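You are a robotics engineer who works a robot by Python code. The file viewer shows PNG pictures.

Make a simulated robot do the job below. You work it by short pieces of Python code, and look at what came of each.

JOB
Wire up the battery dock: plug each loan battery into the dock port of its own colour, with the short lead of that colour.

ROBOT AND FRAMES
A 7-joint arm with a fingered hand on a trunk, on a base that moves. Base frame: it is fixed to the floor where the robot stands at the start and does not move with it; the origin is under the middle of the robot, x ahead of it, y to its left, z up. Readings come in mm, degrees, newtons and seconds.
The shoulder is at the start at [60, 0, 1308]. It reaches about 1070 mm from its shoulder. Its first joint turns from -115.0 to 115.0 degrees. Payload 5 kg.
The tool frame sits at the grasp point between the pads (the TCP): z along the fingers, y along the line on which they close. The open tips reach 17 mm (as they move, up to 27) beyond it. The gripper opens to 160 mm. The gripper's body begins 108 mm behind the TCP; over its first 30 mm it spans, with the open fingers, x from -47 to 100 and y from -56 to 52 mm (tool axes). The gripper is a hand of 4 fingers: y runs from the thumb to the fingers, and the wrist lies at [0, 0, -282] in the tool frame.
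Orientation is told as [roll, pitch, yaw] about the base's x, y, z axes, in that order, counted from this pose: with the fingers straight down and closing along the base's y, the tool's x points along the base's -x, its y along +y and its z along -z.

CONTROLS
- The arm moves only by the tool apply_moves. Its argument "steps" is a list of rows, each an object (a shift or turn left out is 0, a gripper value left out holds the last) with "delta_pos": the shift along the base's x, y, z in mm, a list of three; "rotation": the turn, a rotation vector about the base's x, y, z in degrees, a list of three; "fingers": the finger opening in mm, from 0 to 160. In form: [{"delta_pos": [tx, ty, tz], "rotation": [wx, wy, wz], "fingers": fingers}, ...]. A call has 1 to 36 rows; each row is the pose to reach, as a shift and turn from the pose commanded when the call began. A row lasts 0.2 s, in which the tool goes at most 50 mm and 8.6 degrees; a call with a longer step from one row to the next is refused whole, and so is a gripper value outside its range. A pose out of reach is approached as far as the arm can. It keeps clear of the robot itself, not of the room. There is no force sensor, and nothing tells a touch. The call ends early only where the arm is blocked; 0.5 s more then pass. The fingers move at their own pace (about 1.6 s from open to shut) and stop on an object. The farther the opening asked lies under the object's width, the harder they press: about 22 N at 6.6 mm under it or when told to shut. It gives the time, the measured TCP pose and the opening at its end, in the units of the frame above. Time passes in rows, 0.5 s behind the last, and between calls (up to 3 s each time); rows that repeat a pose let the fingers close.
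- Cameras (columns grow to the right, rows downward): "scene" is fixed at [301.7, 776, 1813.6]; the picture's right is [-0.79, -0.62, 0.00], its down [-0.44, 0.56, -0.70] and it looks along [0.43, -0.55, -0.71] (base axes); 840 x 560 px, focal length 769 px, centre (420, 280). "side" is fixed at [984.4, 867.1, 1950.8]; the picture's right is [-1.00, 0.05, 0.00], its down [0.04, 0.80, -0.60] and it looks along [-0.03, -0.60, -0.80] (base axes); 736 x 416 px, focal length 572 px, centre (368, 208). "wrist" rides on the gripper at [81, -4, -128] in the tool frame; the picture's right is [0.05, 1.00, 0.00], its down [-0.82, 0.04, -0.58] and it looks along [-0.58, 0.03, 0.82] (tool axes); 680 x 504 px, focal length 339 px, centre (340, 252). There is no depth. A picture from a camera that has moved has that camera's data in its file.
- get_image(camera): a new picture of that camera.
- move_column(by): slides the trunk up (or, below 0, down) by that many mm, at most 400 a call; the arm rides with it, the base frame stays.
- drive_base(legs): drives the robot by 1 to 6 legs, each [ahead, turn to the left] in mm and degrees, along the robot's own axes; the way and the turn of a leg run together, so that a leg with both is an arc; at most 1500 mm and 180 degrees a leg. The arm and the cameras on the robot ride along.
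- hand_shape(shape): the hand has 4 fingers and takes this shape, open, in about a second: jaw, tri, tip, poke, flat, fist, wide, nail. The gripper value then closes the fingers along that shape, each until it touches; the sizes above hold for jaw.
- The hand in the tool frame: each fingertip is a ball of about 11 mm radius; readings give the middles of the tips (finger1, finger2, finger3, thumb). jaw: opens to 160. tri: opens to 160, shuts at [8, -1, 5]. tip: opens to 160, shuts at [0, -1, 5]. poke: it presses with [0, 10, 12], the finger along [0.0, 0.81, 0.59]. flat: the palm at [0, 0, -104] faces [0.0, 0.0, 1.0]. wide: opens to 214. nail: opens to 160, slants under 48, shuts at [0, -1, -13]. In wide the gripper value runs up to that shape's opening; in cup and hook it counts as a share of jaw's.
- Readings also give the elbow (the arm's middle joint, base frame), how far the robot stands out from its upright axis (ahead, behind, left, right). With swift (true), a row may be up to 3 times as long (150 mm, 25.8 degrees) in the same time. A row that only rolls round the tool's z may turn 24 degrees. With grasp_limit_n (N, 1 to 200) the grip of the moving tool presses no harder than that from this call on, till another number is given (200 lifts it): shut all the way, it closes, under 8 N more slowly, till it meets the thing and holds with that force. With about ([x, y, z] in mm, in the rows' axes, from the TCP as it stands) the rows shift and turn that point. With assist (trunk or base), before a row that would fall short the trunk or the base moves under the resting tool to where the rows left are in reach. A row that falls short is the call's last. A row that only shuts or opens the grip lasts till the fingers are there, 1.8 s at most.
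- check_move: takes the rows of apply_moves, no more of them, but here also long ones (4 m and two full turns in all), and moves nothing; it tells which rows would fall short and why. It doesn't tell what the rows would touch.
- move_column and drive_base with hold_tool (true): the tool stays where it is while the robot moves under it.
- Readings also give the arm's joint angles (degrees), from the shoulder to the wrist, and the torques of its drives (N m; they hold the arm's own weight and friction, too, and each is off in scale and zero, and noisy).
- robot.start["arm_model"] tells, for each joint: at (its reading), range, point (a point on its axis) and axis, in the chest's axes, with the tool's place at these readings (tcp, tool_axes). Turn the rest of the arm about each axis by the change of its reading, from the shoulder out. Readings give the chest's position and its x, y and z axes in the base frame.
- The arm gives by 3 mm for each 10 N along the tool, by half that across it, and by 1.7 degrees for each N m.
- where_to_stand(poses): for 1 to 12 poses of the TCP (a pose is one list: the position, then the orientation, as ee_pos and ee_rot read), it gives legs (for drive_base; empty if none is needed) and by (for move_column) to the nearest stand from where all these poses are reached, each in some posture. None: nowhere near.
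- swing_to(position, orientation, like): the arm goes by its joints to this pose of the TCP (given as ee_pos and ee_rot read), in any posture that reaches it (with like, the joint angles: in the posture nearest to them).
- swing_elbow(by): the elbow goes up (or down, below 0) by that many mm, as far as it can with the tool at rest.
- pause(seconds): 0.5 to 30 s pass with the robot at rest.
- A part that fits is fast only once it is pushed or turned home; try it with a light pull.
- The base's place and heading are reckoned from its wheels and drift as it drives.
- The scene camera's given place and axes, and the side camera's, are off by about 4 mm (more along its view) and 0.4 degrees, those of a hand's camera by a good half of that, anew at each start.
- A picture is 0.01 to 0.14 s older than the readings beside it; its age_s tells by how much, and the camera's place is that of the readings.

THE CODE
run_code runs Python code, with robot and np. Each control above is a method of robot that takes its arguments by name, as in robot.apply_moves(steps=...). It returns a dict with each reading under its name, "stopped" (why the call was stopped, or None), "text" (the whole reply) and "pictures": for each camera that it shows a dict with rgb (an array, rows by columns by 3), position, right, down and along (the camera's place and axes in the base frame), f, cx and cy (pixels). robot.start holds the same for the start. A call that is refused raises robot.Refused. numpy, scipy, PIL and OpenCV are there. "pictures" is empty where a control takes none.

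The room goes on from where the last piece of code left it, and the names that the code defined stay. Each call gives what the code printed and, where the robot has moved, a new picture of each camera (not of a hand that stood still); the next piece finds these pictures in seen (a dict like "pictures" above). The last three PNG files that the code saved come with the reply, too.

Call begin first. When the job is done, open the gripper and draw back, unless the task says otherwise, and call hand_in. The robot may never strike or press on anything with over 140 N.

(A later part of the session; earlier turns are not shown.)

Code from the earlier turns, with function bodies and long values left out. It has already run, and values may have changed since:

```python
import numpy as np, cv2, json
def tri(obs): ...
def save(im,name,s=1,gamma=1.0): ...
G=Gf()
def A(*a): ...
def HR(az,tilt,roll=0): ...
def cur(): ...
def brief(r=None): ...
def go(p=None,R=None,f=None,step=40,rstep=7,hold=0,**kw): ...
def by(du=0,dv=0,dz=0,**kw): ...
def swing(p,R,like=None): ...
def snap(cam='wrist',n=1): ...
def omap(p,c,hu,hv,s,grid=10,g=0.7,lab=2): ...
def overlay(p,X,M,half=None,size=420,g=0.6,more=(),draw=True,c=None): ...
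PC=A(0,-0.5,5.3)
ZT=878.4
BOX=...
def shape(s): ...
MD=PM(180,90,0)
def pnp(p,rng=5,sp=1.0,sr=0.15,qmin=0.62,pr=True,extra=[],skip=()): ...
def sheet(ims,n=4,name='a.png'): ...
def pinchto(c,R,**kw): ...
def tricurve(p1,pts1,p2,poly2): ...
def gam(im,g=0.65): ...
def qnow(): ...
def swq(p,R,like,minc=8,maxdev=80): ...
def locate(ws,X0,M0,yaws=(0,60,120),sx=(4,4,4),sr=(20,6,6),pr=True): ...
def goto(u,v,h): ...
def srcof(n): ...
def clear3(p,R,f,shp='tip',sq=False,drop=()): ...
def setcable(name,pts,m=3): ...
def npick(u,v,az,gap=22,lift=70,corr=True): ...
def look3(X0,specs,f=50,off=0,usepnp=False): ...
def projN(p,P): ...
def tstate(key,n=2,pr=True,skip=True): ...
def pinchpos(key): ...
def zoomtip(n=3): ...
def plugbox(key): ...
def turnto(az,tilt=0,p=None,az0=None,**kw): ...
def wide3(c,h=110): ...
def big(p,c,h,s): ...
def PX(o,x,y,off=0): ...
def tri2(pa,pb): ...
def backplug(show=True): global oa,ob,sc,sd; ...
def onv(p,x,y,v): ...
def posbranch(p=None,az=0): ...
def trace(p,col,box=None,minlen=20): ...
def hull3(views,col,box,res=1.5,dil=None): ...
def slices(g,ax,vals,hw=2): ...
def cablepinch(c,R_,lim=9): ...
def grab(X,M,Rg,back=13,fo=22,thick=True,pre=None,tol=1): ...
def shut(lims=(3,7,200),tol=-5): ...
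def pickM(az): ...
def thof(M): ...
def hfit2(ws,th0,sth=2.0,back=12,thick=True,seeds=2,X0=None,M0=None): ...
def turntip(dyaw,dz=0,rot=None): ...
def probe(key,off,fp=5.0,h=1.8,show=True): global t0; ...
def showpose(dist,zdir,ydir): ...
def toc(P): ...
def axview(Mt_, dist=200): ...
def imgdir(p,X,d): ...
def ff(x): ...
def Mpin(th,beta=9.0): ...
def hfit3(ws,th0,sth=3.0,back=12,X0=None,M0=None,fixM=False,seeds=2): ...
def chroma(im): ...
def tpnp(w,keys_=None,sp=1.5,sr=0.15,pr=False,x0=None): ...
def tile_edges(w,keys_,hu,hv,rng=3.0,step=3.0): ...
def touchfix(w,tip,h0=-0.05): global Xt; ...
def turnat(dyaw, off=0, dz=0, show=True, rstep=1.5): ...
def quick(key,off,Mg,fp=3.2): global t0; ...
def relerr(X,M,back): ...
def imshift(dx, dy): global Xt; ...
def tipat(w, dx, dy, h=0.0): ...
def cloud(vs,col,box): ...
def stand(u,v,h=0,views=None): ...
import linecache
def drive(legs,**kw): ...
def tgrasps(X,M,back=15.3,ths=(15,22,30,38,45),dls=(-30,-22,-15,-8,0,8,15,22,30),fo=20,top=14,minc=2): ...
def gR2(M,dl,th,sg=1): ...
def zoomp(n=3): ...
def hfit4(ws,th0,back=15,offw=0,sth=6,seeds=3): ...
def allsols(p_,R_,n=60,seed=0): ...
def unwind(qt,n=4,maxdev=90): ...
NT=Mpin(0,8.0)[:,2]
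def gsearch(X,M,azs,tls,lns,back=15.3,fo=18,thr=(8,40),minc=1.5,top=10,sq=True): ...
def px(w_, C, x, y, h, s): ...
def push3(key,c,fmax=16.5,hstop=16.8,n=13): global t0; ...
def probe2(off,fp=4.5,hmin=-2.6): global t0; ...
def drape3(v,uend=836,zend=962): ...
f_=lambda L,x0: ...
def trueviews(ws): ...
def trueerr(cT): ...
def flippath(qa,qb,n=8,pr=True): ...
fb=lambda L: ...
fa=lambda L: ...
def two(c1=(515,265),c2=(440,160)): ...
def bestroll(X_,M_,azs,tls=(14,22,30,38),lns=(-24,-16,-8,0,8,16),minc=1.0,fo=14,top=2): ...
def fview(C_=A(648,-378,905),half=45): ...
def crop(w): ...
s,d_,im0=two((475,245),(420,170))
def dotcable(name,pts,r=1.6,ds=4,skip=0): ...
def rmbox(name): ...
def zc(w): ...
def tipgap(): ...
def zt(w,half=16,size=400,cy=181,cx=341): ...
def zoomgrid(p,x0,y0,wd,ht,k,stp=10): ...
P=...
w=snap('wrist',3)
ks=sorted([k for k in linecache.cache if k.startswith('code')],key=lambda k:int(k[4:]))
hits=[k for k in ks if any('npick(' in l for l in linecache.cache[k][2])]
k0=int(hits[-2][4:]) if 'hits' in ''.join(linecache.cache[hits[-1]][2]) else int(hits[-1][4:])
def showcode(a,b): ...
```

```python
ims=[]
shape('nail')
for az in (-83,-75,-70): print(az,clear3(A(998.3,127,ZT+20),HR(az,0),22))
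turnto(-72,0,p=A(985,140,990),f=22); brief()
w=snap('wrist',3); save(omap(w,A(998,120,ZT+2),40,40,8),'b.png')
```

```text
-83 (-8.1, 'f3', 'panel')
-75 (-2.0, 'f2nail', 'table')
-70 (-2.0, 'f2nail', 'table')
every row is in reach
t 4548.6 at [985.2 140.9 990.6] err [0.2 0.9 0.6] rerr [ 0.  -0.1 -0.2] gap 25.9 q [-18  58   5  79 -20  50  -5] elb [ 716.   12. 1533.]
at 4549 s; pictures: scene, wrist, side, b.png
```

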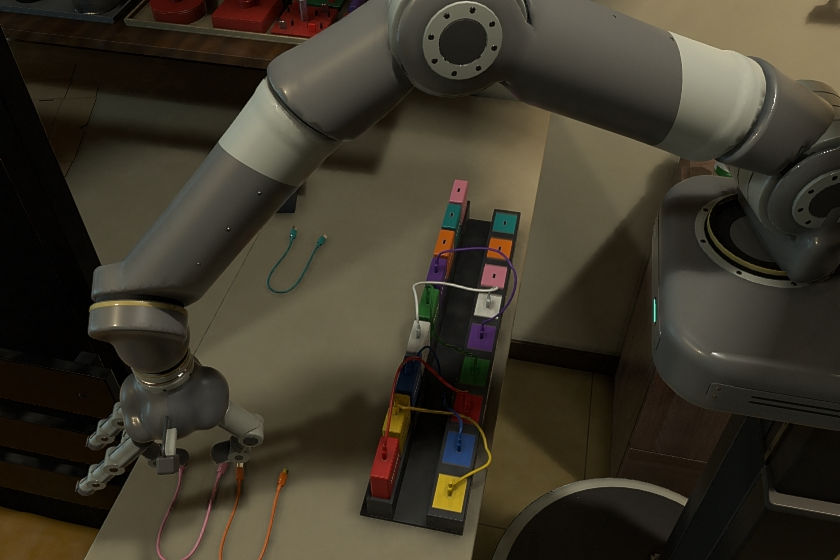

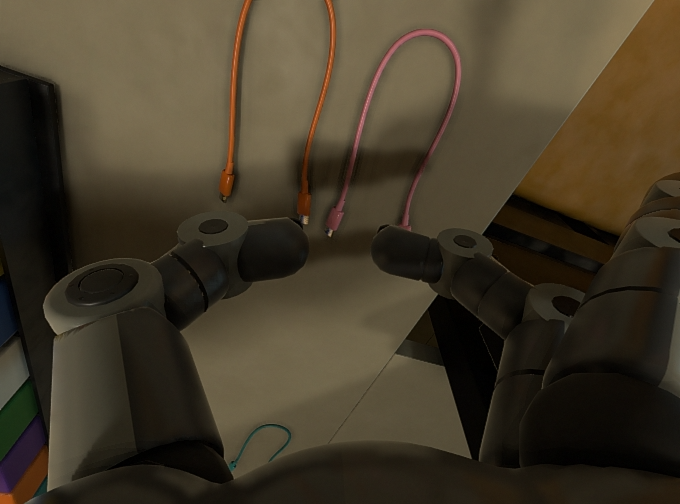

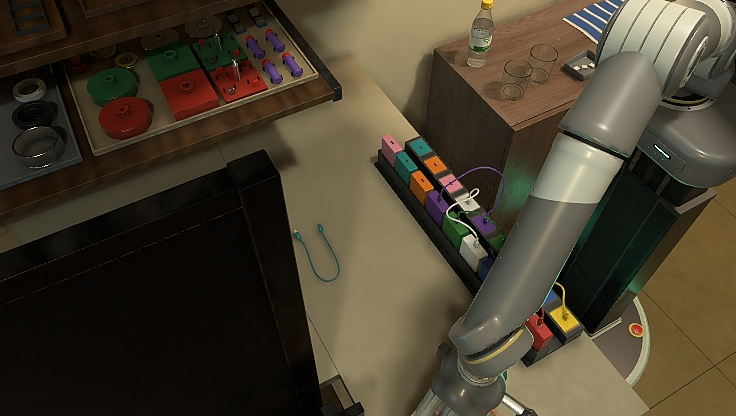

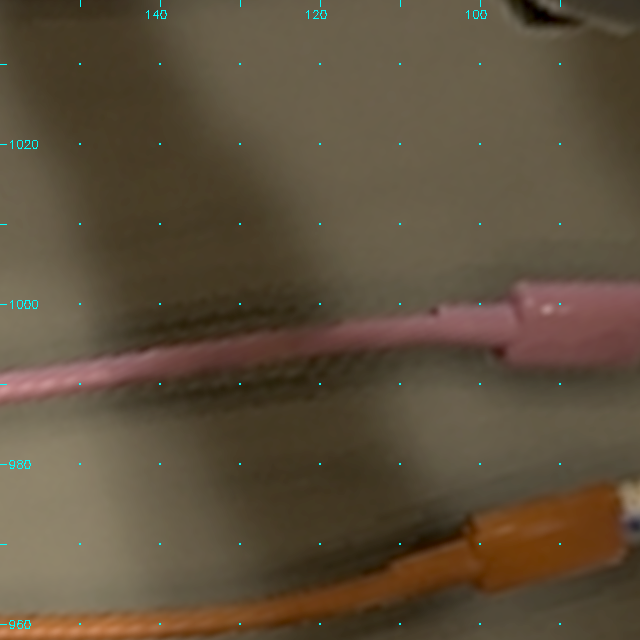

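```python
c_=clear3(A(996,127,ZT+100),HR(-72,0),22); print(c_)
assert c_[0]>4
ims=[]
npick(996,127,-72,corr=False); sheet(ims,2); brief()
```

```text
(15.3, 'f3', 'panel')
down z -1.3 F [-0.5  0.5  4.1]
gap 0.0
gap 0.0
t 4564.3 at [998.3 127.4 948.1] err [1.2 0.  0. ] rerr [ 0.  -0.  -0.1] gap 0.0 q [-16  64   6  75 -21  48  -5] elb [ 735.    6. 1500.]
at 4564 s; pictures: scene, wrist, side, a.png
```

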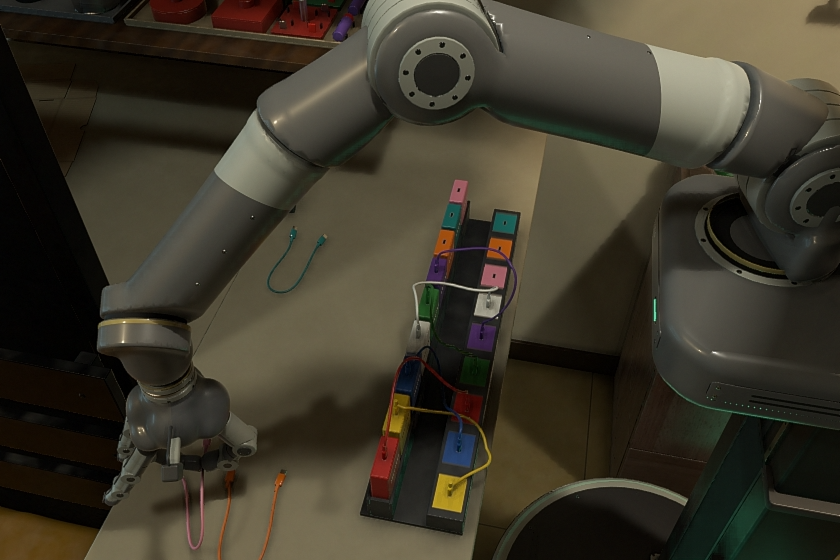

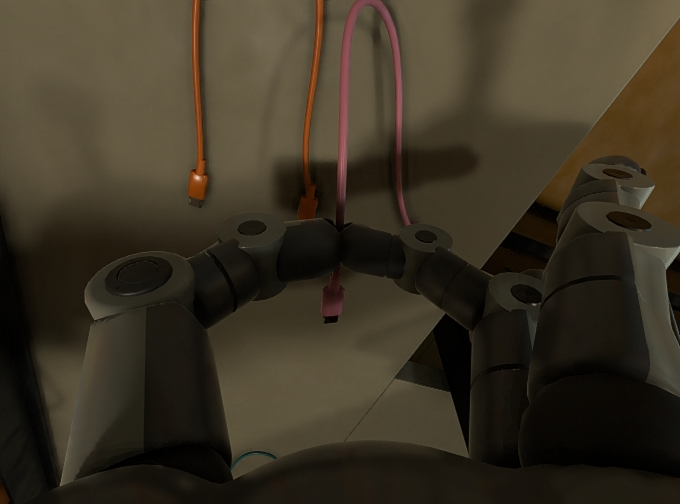

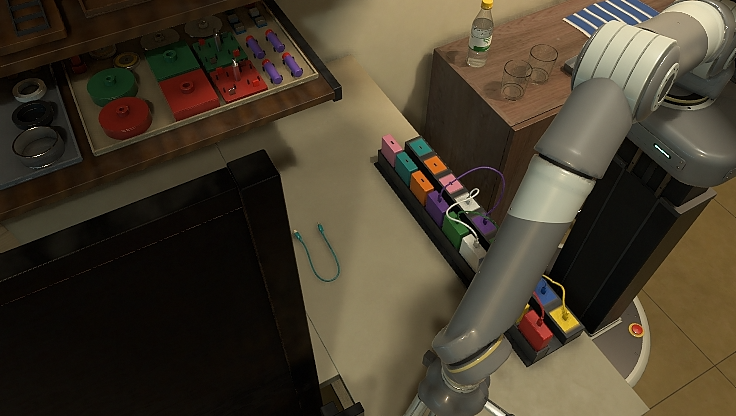

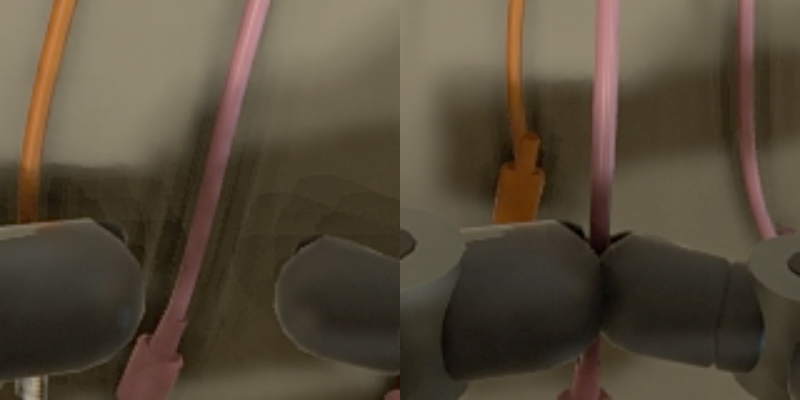

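```python
go(A(1005,135,1060),HR(-68,0),step=25); go(A(990,125,1200),HR(-55,0),step=30); go(A(930,-50,1310),HR(-30,0),step=30); go(A(850,-260,1310),HR(0,0),step=30); go(A(775,-400,1310),HR(0,0),step=30,hold=2); brief()
goto(168,-80,0); brief()
v=-380
drape3(v)
s0,d0_,im0=two((475,245),(420,170)); save(im0,'a.png')
```

```text
t 4576.1 at [ 774.8 -400.7 1309.6] err [-0.2 -0.7 -0.4] rerr [0.1 0.3 0. ] gap 0.0 q [  40   12    3  104  -22   75 -148] elb [ 480. -179. 1733.] 
legs [[   0.   -8.]
 [-160.    0.]
 [   0.    8.]]
base [167. -81.] -0.1 
(array([166.03, -78.82]), np.float64(-0.021019938607962904))
t 4580.0 at [ 614.7 -380.1 1308.8] err [ 0.4 -0.6 -0.6] rerr [-0. -0.  0.] gap 0.0 q [  40   12    3  104  -22   75 -148] elb [ 323. -159. 1733.] 
pnp [-0.11  0.05 -0.11 -0.01 -0.03 -0.01] n 4 good 4 med 0.16
pnp [-0.13  0.01 -0.09  0.   -0.03 -0.01] n 4 good 3 med 0.10
numpy/_core/fromnumeric.py:3860: RuntimeWarning: Mean of empty slice.
  return _methods._mean(a, axis=axis, dtype=dtype,
numpy/_core/_methods.py:144: RuntimeWarning: invalid value encountered in scalar divide
  ret = ret.dtype.type(ret / rcount)
reloc 'numpy.float64' object does not support item assignment
Traceback (most recent call last):
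  File "code628", line 4, in <module>
    drape3(v)
    ~~~~~~^^^
  File "code488", line 9, in drape3
    go(A(760,v,1030),HR(0,0),step=15); go(A(825,v,1010),HR(0,0),step=12); go(A(uend,v,990),HR(0,0),step=10,hold=2); brief()
    ~~^^^^^^^^^^^^^^^^^^^^^^^^^^^^^^^
RuntimeError: would touch (1.4, 'f1nail', 'archP6') at row 3 [ 705. -380. 1042.]
at 4588 s; pictures: scene, wrist, side
```

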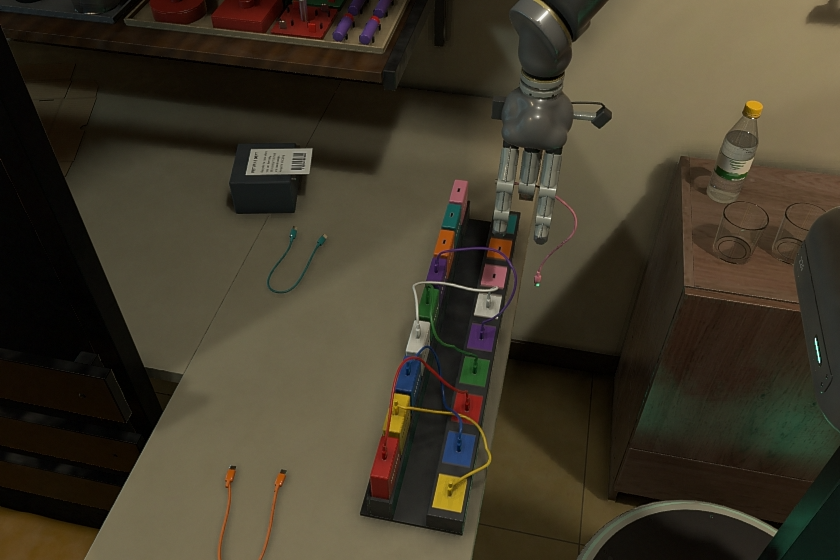

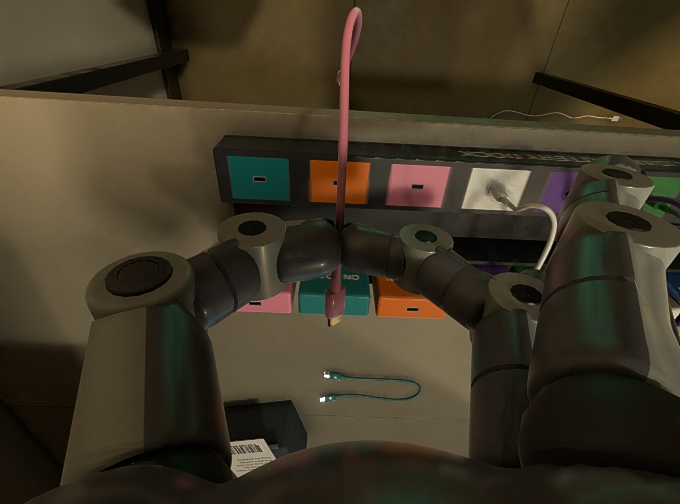

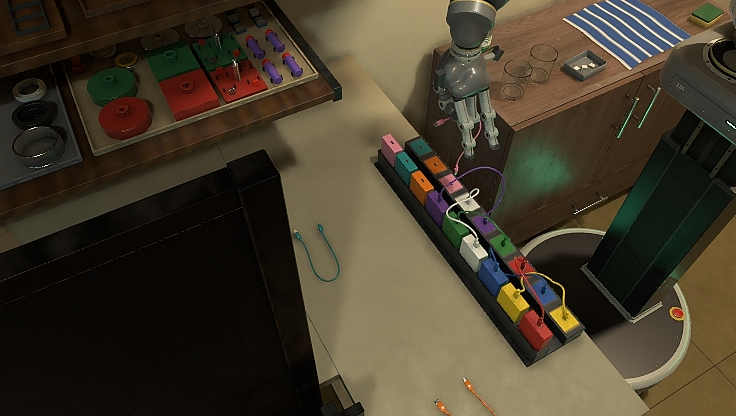

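```python
print(srcof('reloc')); print(srcof('trueviews')); print(srcof('tpnp'))
w=snap('wrist',3); q=pnp(w); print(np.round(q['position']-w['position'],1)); q=trueviews([w])[0]; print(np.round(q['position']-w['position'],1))
```

```text
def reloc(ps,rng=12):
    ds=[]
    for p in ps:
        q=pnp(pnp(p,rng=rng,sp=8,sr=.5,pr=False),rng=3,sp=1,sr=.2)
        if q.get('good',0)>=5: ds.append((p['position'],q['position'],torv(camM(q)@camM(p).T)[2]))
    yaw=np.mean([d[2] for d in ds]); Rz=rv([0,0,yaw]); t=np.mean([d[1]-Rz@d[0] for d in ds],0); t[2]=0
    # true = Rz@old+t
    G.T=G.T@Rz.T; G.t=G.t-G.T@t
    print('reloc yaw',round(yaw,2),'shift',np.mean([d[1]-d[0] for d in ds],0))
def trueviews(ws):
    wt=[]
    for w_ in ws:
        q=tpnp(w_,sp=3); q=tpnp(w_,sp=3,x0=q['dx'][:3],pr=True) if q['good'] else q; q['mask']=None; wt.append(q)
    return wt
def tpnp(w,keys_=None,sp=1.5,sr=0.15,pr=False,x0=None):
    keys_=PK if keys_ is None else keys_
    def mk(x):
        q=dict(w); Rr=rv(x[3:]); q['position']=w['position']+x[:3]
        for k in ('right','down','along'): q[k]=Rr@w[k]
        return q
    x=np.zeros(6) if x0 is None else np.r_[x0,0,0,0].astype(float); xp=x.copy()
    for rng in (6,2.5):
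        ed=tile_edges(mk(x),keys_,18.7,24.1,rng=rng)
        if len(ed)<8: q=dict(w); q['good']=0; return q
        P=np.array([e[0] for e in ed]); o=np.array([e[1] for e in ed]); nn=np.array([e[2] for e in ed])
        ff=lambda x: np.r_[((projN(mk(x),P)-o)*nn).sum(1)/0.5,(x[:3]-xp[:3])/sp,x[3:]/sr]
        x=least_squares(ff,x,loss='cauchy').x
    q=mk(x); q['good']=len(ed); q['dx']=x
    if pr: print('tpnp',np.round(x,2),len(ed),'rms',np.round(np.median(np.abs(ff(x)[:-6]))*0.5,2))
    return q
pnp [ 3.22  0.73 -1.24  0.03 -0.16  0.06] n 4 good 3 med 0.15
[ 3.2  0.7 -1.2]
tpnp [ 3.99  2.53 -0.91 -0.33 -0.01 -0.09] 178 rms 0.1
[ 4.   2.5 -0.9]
at 4588 s; pictures: none, as the robot has not moved
```

```python
def reshift(t):
    t=A(t[0],t[1],0); G.t=G.t-G.T@t; swing(*cur(),like=qnow())
reshift(A(3.2,0.7,0))
w=snap('wrist',3); q=pnp(w); print(np.round(q['position']-w['position'],1))
v=-385
go(A(690,v,1068),HR(0,0),step=15); go(A(760,v,1058),HR(0,0),step=15); go(A(815,v,1025),HR(0,0),step=12); go(A(836,v,990),HR(0,0),step=10,hold=2); brief()
s0,d0_,im0=two((475,245),(420,170)); save(im0,'a.png')
```

```text
pnp [ 0.42  0.24 -1.11 -0.   -0.09  0.04] n 4 good 3 med 0.15
[ 0.4  0.2 -1.1]
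t 4594.4 at [ 835.4 -387.8  990.5] err [-0.6 -2.8  0.5] rerr [0.2 0.  0. ] gap 0.0 q [  29   63    3   70  -18   56 -130] elb [ 547. -251. 1508.]
at 4595 s; pictures: scene, wrist, side, a.png
```

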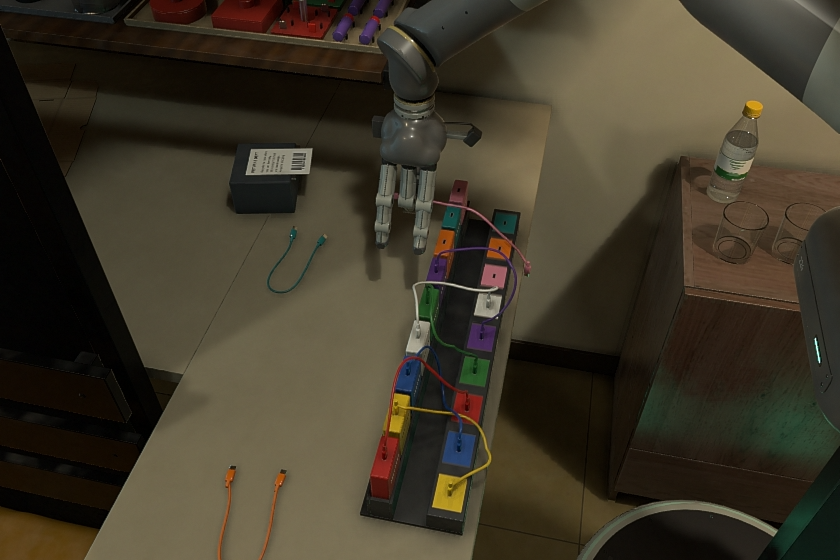

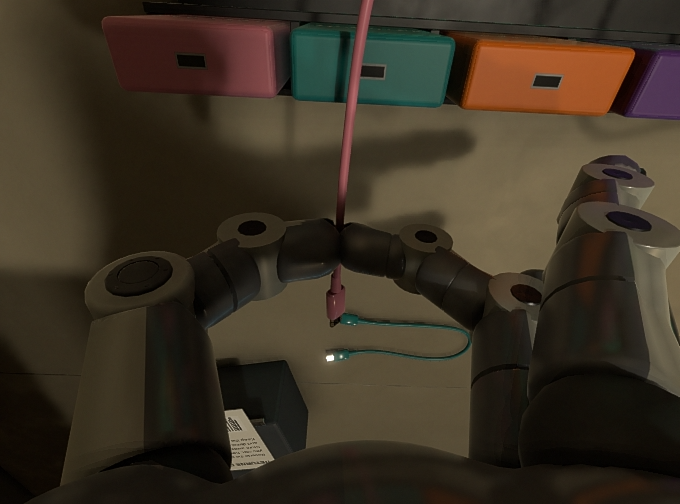

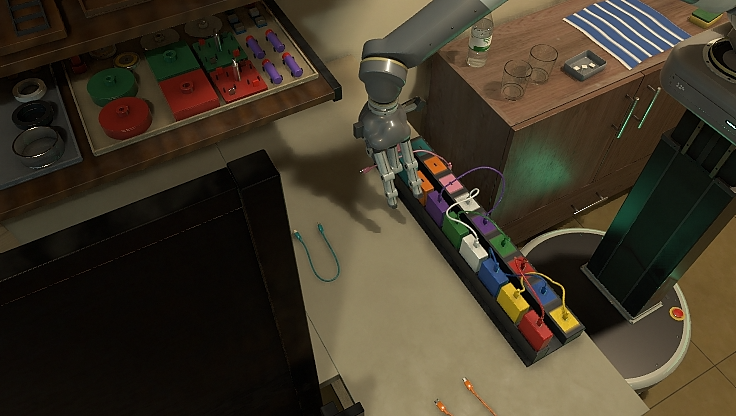

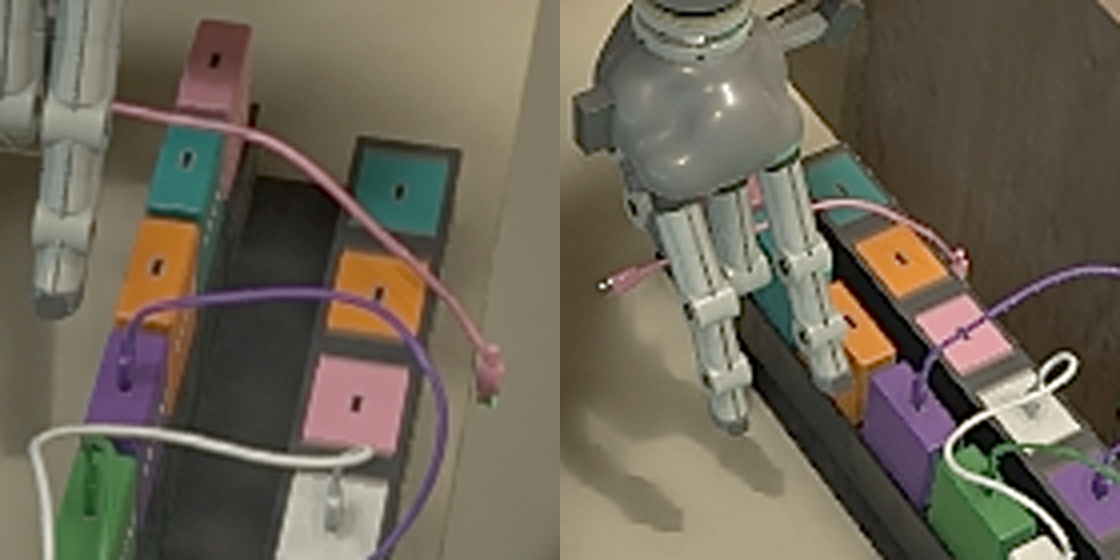

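```python
go(A(834,v,975),HR(0,-4),step=10); go(A(828,v,960),HR(0,-8),step=8,hold=2)
s0,d0_,im0=two((475,245),(420,170))
go(f=25,hold=6,grasp_limit_n=200); go(f=45,hold=2); go(A(850,v,1060),HR(0,0),step=15,hold=1); wback=snap('wrist',2)
go(A(790,-400,1100),HR(0,0)); shape('tip'); go(f=50); go(A(700,-400,1130),HR(0,0),hold=2)
s,d_,im=two((475,245),(420,170)); save(np.vstack([im0,im]),'a.png')
```

```text
at 4608 s; pictures: scene, wrist, side, a.png
```

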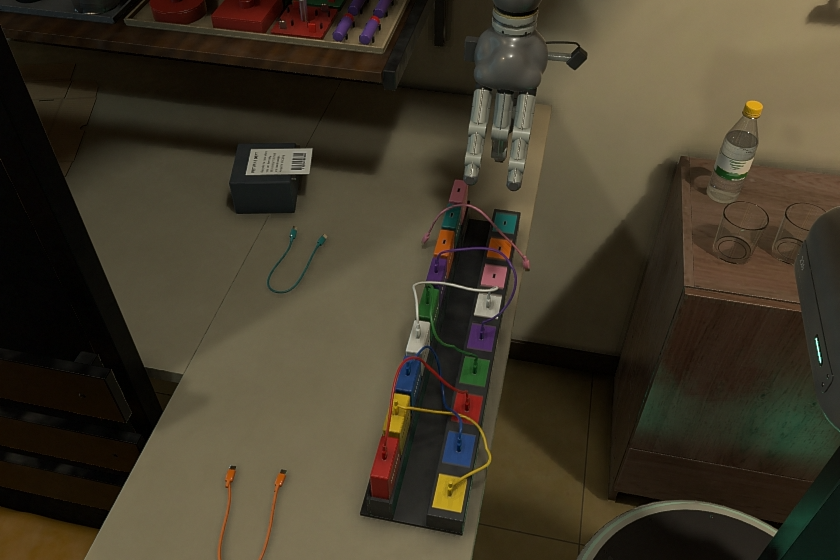

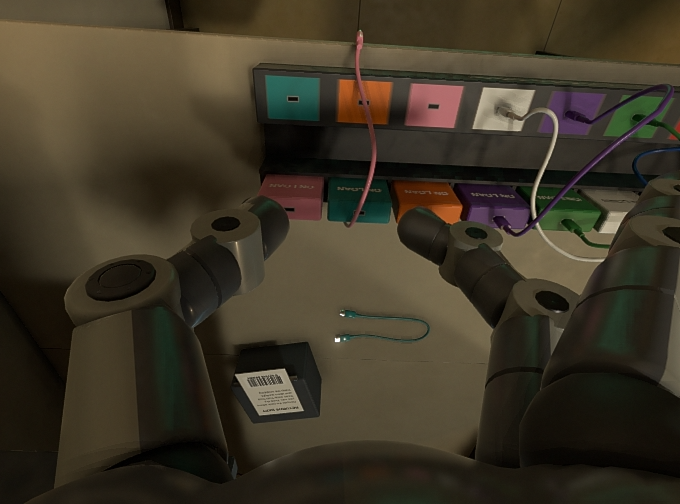

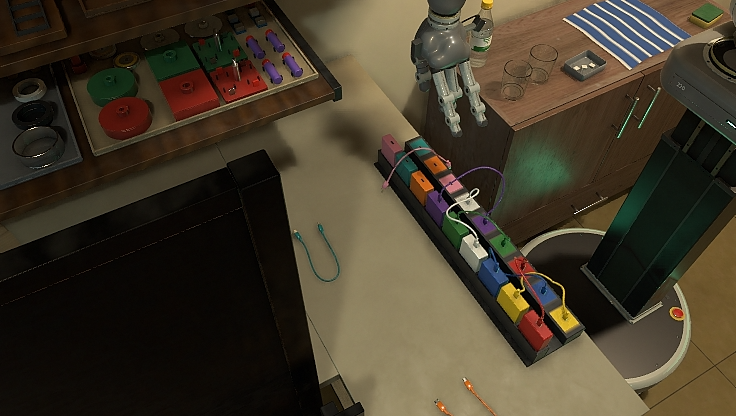

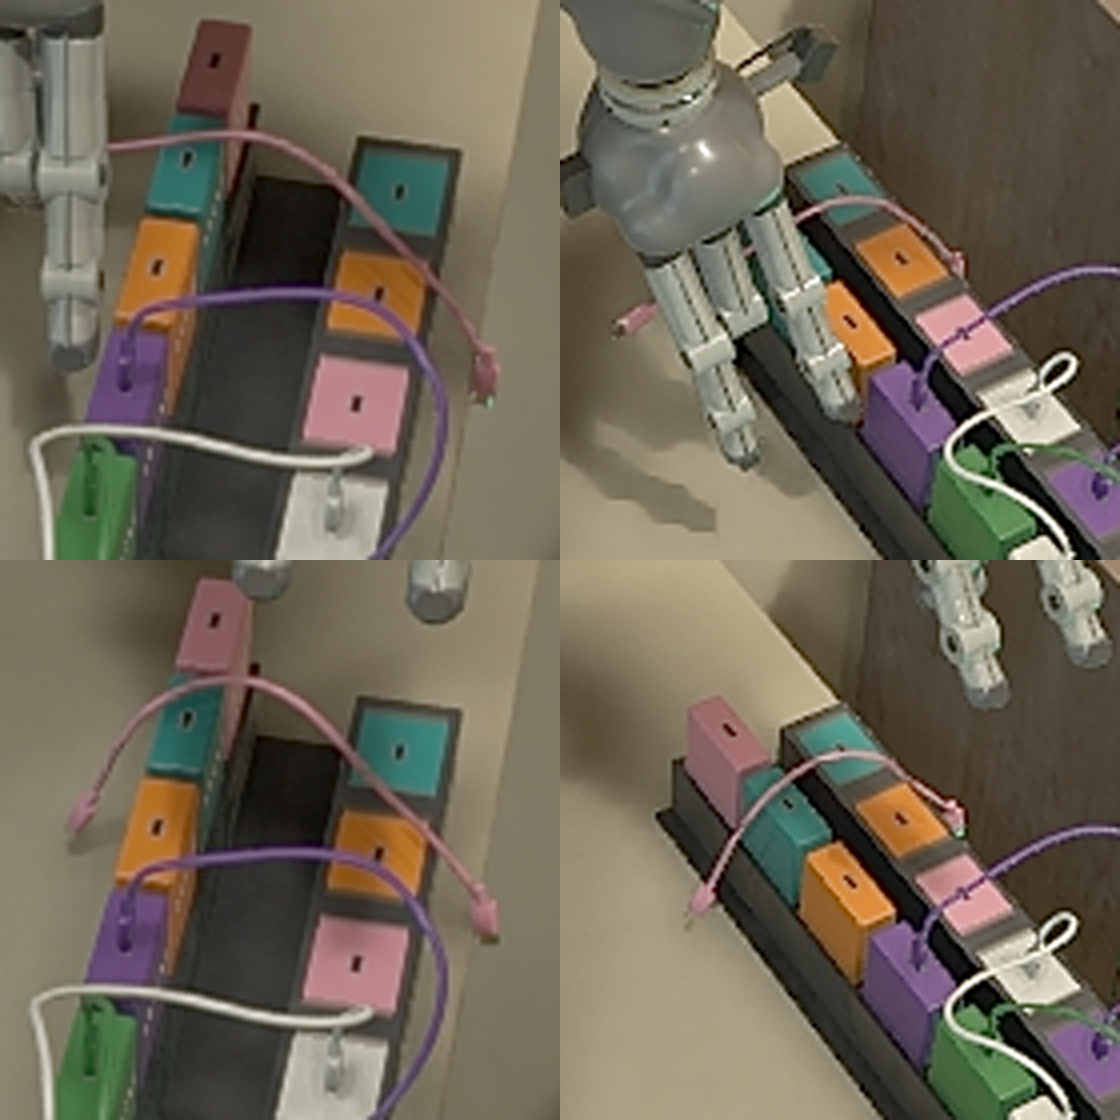

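```python
Cf,rs=tri([(s,526,265),(d_,449,165)]); print(Cf,rs)
Cb,rs=tri([(s,425.5,238),(d_,385.5,184)]); print(Cb,rs)
go(A(620,-390,1080),HR(0,10),f=50,step=30); go(A(585,-390,980),HR(0,15),step=25)
C=Cf+A(0,0,-3)
ws=look3(C,[(0,18,215),(35,18,215),(-25,18,215)]); brief()
wt=trueviews(ws)
X,M,w2=locate(wt,C+A(0,0,-8),MD,sx=(4,4,4),sr=(20,15,15))
ims=[overlay(w,X,M,size=400,half=45) for w in w2]; sheet(ims,3)
```

```text
[ 640.47 -385.09  883.93] [0.77, 0.77]
[ 818.57 -393.86  906.32] [1.28, 1.28]
skip -25 18 (3.2, 'f3nail', 'archW1')
t 4614.7 at [ 602.2 -411.2  924.3] err [-0.8  1.4 -0. ] rerr [ 0.1 -0.1  0. ] gap 50.0 q [  79   61   32  109  -37   22 -162] elb [ 318. -425. 1521.] 
tpnp [-0.48  0.64 -1.17 -0.18  0.01 -0.  ] 141 rms 0.1
tpnp [ 0.99 -0.91  0.52 -0.03  0.34  0.01] 109 rms 0.16
locate s 0.56 X [ 638.4 -386.3  875.5] lean [13.4 -1.7] yaw 88.5 ray res [0.2, 0.2] alt yaw [' 88.5', ' 88.5']
at 4615 s; pictures: scene, wrist, side, a.png
```

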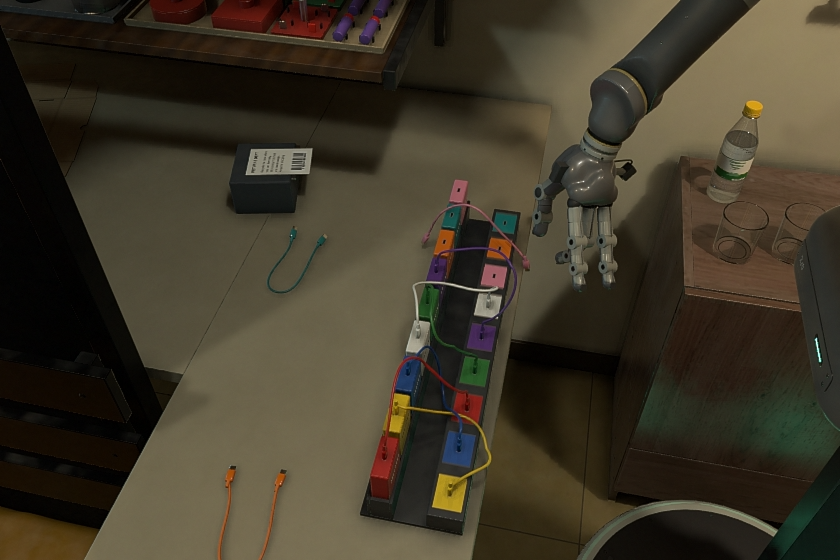

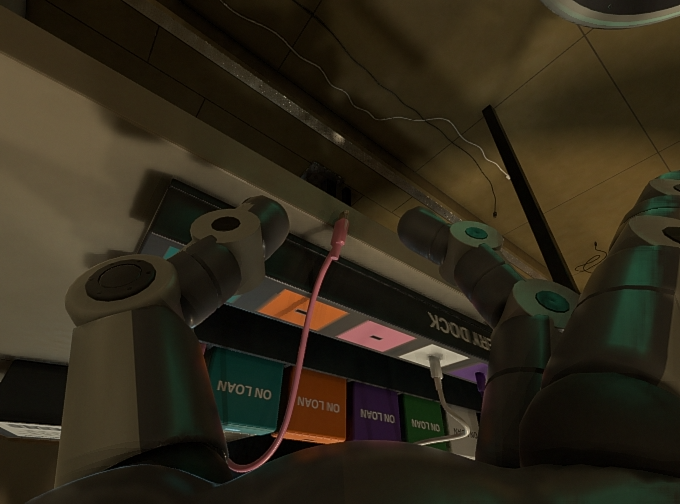

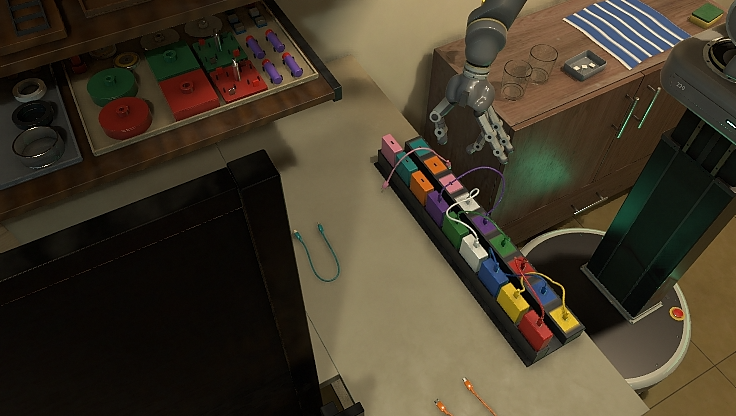

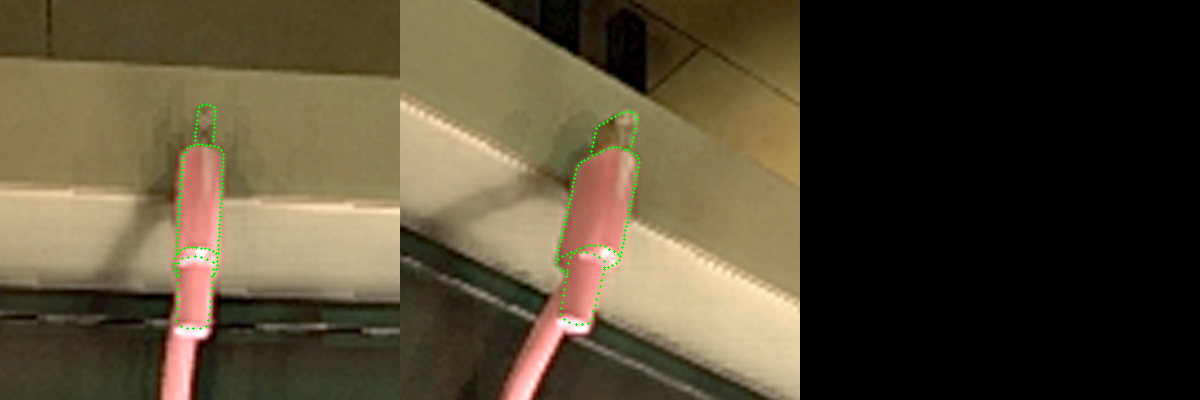

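```python
print(M.round(2))
Rs=gsearch(X,M,range(-12,30,4),range(20,60,4),range(-12,13,3),thr=(8,35),minc=1.0,fo=16,top=10)
```

```text
[[-0.23 -0.97  0.03]
 [ 0.03  0.03  1.  ]
 [-0.97  0.23  0.02]]
at 4615 s; pictures: none, as the robot has not moved
```

```python
cg=X-M[:,0]*15.2
for az in (-10,0,11,20,30):
    for tl in (0,10,20,30):
        R_=HR(az,tl); at=R_.T@M[:,0]; n=R_@NT
        print(az,tl,'th %.0f roll %.0f side %.0f'%(np.degrees(np.arctan2(at[0],at[2])),np.degrees(np.arctan((n@M[:,1])/(n@M[:,2]))),np.degrees(np.arcsin(n@M[:,0]))),clear3(cg-R_@PC,R_,16),clear3(cg-R_@PC,R_,3,sq=True))
```

```text
-10 0 th 13 roll -10 side -7 (-17.7, 'f3', 'bar') (-32.0, 'f3s', 'bar')
-10 10 th 23 roll -11 side -7 (-12.8, 'f3', 'bar') (-31.2, 'f3s', 'bar')
-10 20 th 33 roll -13 side -6 (-8.6, 'f3', 'bar') (-26.2, 'f3s', 'bar')
-10 30 th 43 roll -14 side -5 (-5.3, 'f3', 'bar') (-21.5, 'f3s', 'bar')
0 0 th 13 roll -0 side -10 (-16.9, 'f3', 'bar') (-17.5, 'f3s', 'bar')
0 10 th 23 roll -2 side -9 (-12.8, 'f3', 'bar') (-16.2, 'f3s', 'bar')
0 20 th 33 roll -3 side -8 (-7.6, 'f3', 'bar') (-14.7, 'f3s', 'bar')
0 30 th 43 roll -4 side -8 (-1.3, 'f3', 'bar') (-12.3, 'f3s', 'bar')
11 0 th 13 roll 10 side -12 (-4.4, 'thnail', 'table') (-4.4, 'thnail', 'table')
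11 10 th 23 roll 9 side -12 (-3.3, 'thnail', 'table') (-3.3, 'thnail', 'table')
11 20 th 33 roll 8 side -11 (-2.2, 'f2nail', 'table') (-2.2, 'f2nail', 'table')
11 30 th 43 roll 7 side -10 (-3.9, 'thnail', 'table') (-2.8, 'thnail', 'table')
20 0 th 12 roll 19 side -14 (-4.4, 'thnail', 'table') (-4.4, 'thnail', 'table')
20 10 th 22 roll 18 side -14 (-3.3, 'thnail', 'table') (-3.3, 'thnail', 'table')
20 20 th 32 roll 17 side -13 (-4.1, 'thnail', 'table') (-2.2, 'f2nail', 'table')
20 30 th 42 roll 16 side -12 (-4.8, 'thnail', 'table') (-4.8, 'thnail', 'table')
30 0 th 11 roll 29 side -16 (-5.5, 'th', 'bar') (-4.4, 'thnail', 'table')
30 10 th 21 roll 28 side -16 (-4.7, 'thnail', 'table') (-3.3, 'thnail', 'table')
30 20 th 31 roll 27 side -15 (-5.2, 'thnail', 'table') (-4.4, 'thnail', 'table')
30 30 th 41 roll 26 side -14 (-4.8, 'thnail', 'table') (-4.8, 'thnail', 'table')
at 4615 s; pictures: none, as the robot has not moved
```

```python
Xf,Mf=X.copy(),M.copy()
go(A(590,-405,990),HR(20,15),step=20); go(A(640,-400,1075),HR(5,8),step=25); go(A(700,-385,1090),HR(0,-5),f=60,step=25,hold=3); wa=trueviews([snap('wrist',3)])[0]
go(A(690,-440,1065),HR(25,28),step=20,hold=3); wb=trueviews([snap('wrist',3)])[0]; brief()
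save(np.hstack([gam(wa['rgb']),gam(wb['rgb'])]),'a.png')
```

```text
tpnp [-0.13  0.04  1.25 -0.12  0.01  0.08] 229 rms 0.14
tpnp [-1.1  -1.57 -1.08 -0.04 -0.06  0.03] 207 rms 0.11
t 4621.9 at [ 690.3 -440.  1065.3] err [ 0.3 -0.   0.3] rerr [-0.   0.1  0. ] gap 59.4 q [  87   55   48  104  -30   33 -161] elb [ 275. -410. 1560.]
at 4622 s; pictures: scene, wrist, side, a.png
```

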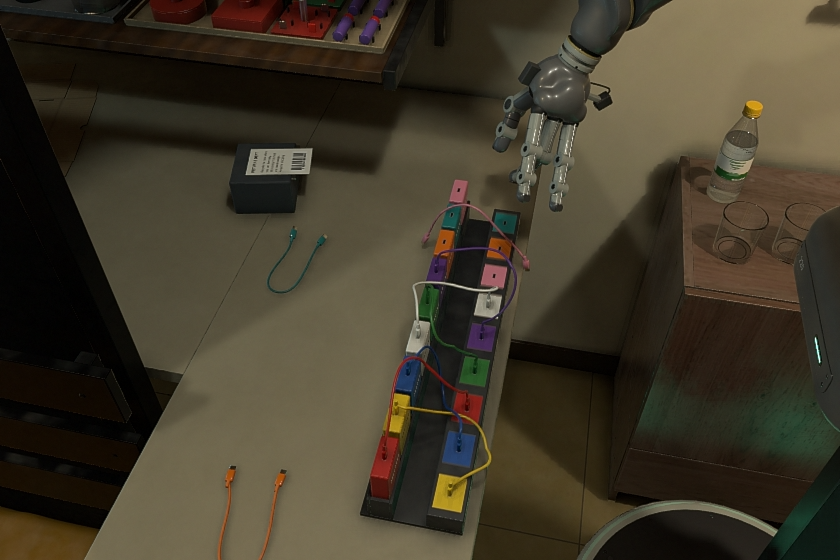

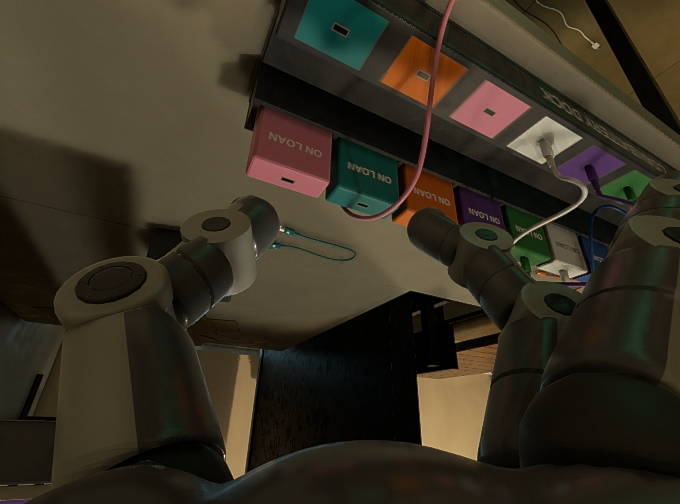

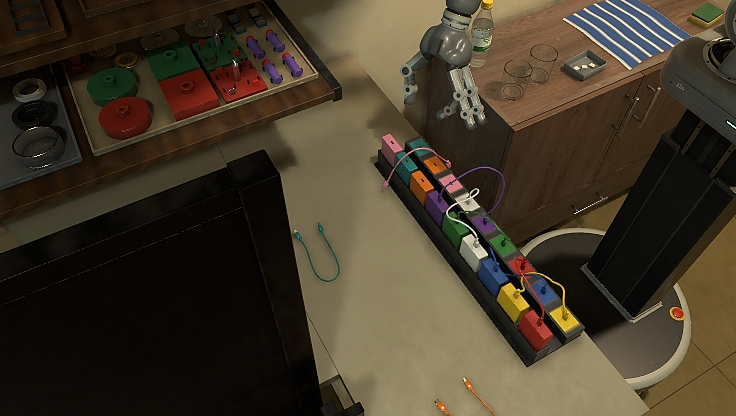

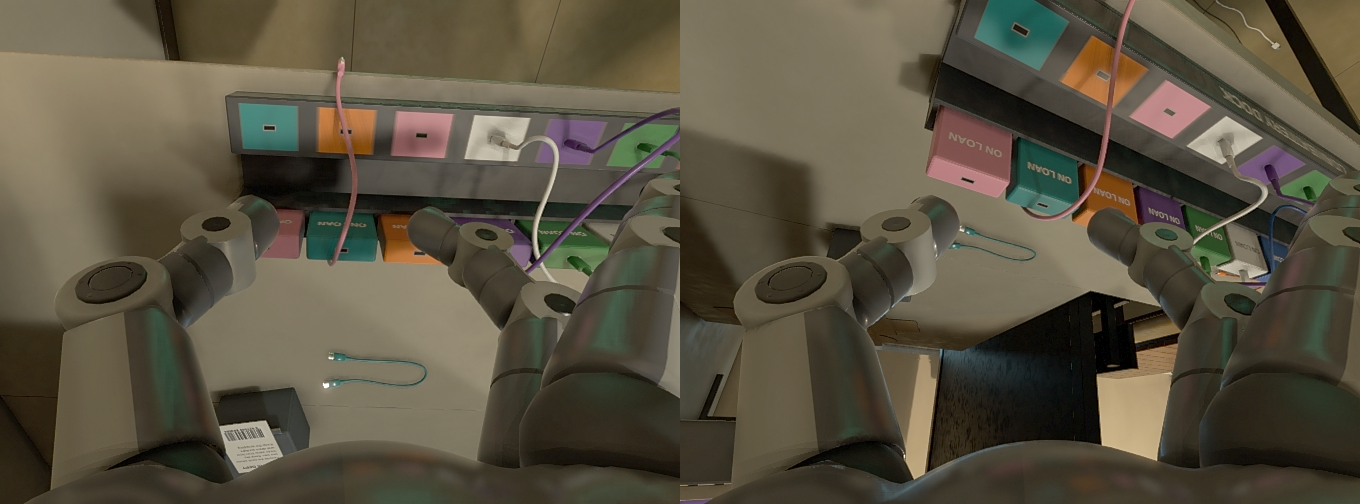

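```python
Pp=tricurve(wa,[(339,100),(345,130),(353,160),(354,190),(349,220),(340,245),(332,262)],wb,[(452,0),(440,35),(433,80),(428,125),(421,170),(408,196),(388,213),(368,218),(352,215),(344,207)])
```

```text
(339, 100) [ 663.  -387.7  917. ] 0.05
(345, 130) [ 681.3 -382.2  946.1] 0.03
(353, 160) [ 698.3 -375.5  969.3] 0.04
(354, 190) [ 713.3 -374.7  992.8] 0.08
(349, 220) [ 732.8 -377.4 1002.2] 0.08
(340, 245) [ 754.9 -382.8  999.9] 0.07
(332, 262) [ 782.2 -388.2  980.9] 0.05
at 4622 s; pictures: none, as the robot has not moved
```

```python
ims=[]
go(A(700,-410,1100),HR(0,0),step=20); swq(A(720,-390,1100),HR(0,0),[36,48,14,85,-30,57,-122],maxdev=120)
turnto(-192,0,p=A(738,-380,1080)); brief()
c=A(740,-379.2,999); Rc=HR(-192,0); print(clear3(c-Rc@PC,Rc,22),clear3(c-Rc@PC,Rc,0,sq=True))
pinchto(c+A(0,0,30),Rc,f=22,hold=3); w=snap('wrist',2); save(gam(w['rgb']),'w.png'); q=pnp(w); print(np.round(q['position']-w['position'],1))
```

```text
path: hand (55.0, 'f1', 'archP6', np.float64(1.0)) arm (132.9, 18, 'shelf') dev 1
t 4624.7 at [ 720.1 -390.8 1100.1] err [ 0.1 -0.8  0.1] rerr [0.2 0.1 0. ] gap 59.4 q [  45   41   16   96  -29   53 -126] elb [ 441. -267. 1628.] 
every row is in reach
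every row is in reach
t 4631.9 at [ 738.1 -379.3 1080.4] err [0.1 0.7 0.4] rerr [-0.  -0.1 -0.2] gap 59.4 q [  9  47 -30  94  15  56  36] elb [ 531. -142. 1601.] 
(11.4, 'thnail', 'bats') (13.0, 'thnail', 'bats')
pnp [ 0.1  -1.99  0.01  0.38 -0.1  -0.01] n 3 good 3 med 0.10
[ 0.1 -2.   0. ]
at 4633 s; pictures: scene, wrist, side, w.png
```

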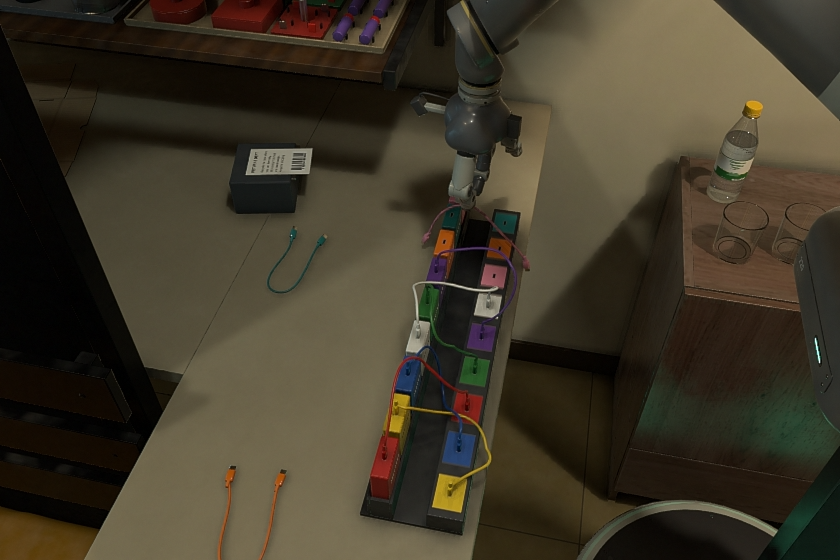

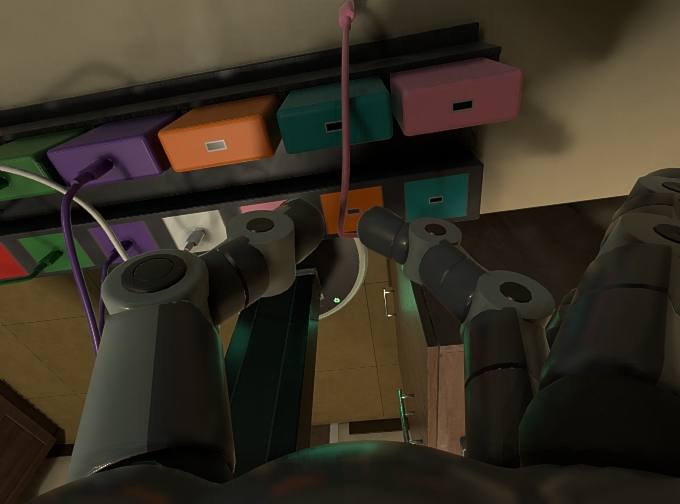

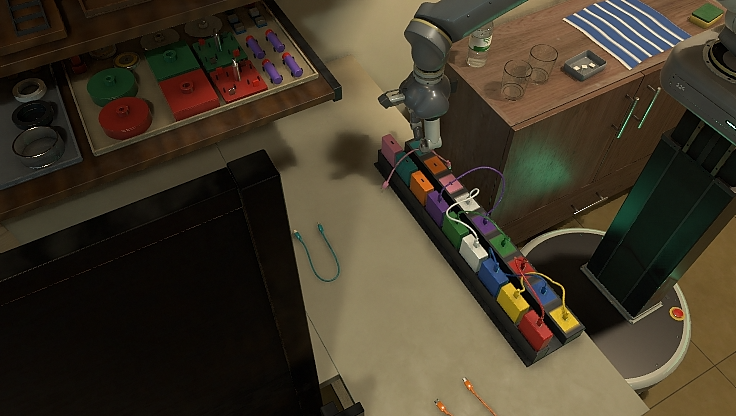

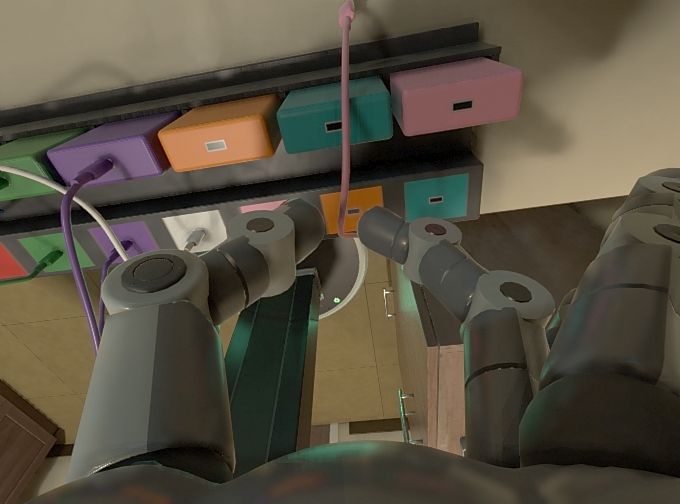

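```python
def fz(c1=(524,262),c2=(447,163),h=22):
    s=snap('scene',4); d=snap('side',4)
    return s,d,np.hstack([zoomgrid(s,c1[0]-h,c1[1]-h,2*h,2*h,8,5),zoomgrid(d,c2[0]-h,c2[1]-h,2*h,2*h,8,5)])
_,_,i0=fz()
cablepinch(c,Rc,lim=6)
_,_,i1=fz()
by(5,0,3,hold=2,tol=0); by(5,0,1,hold=3,tol=0)
s,d_,i2=fz(); save(np.vstack([i0,i1,i2]),'a.png')
```

```text
gap 0.0
at 4641 s; pictures: scene, wrist, side, a.png
```

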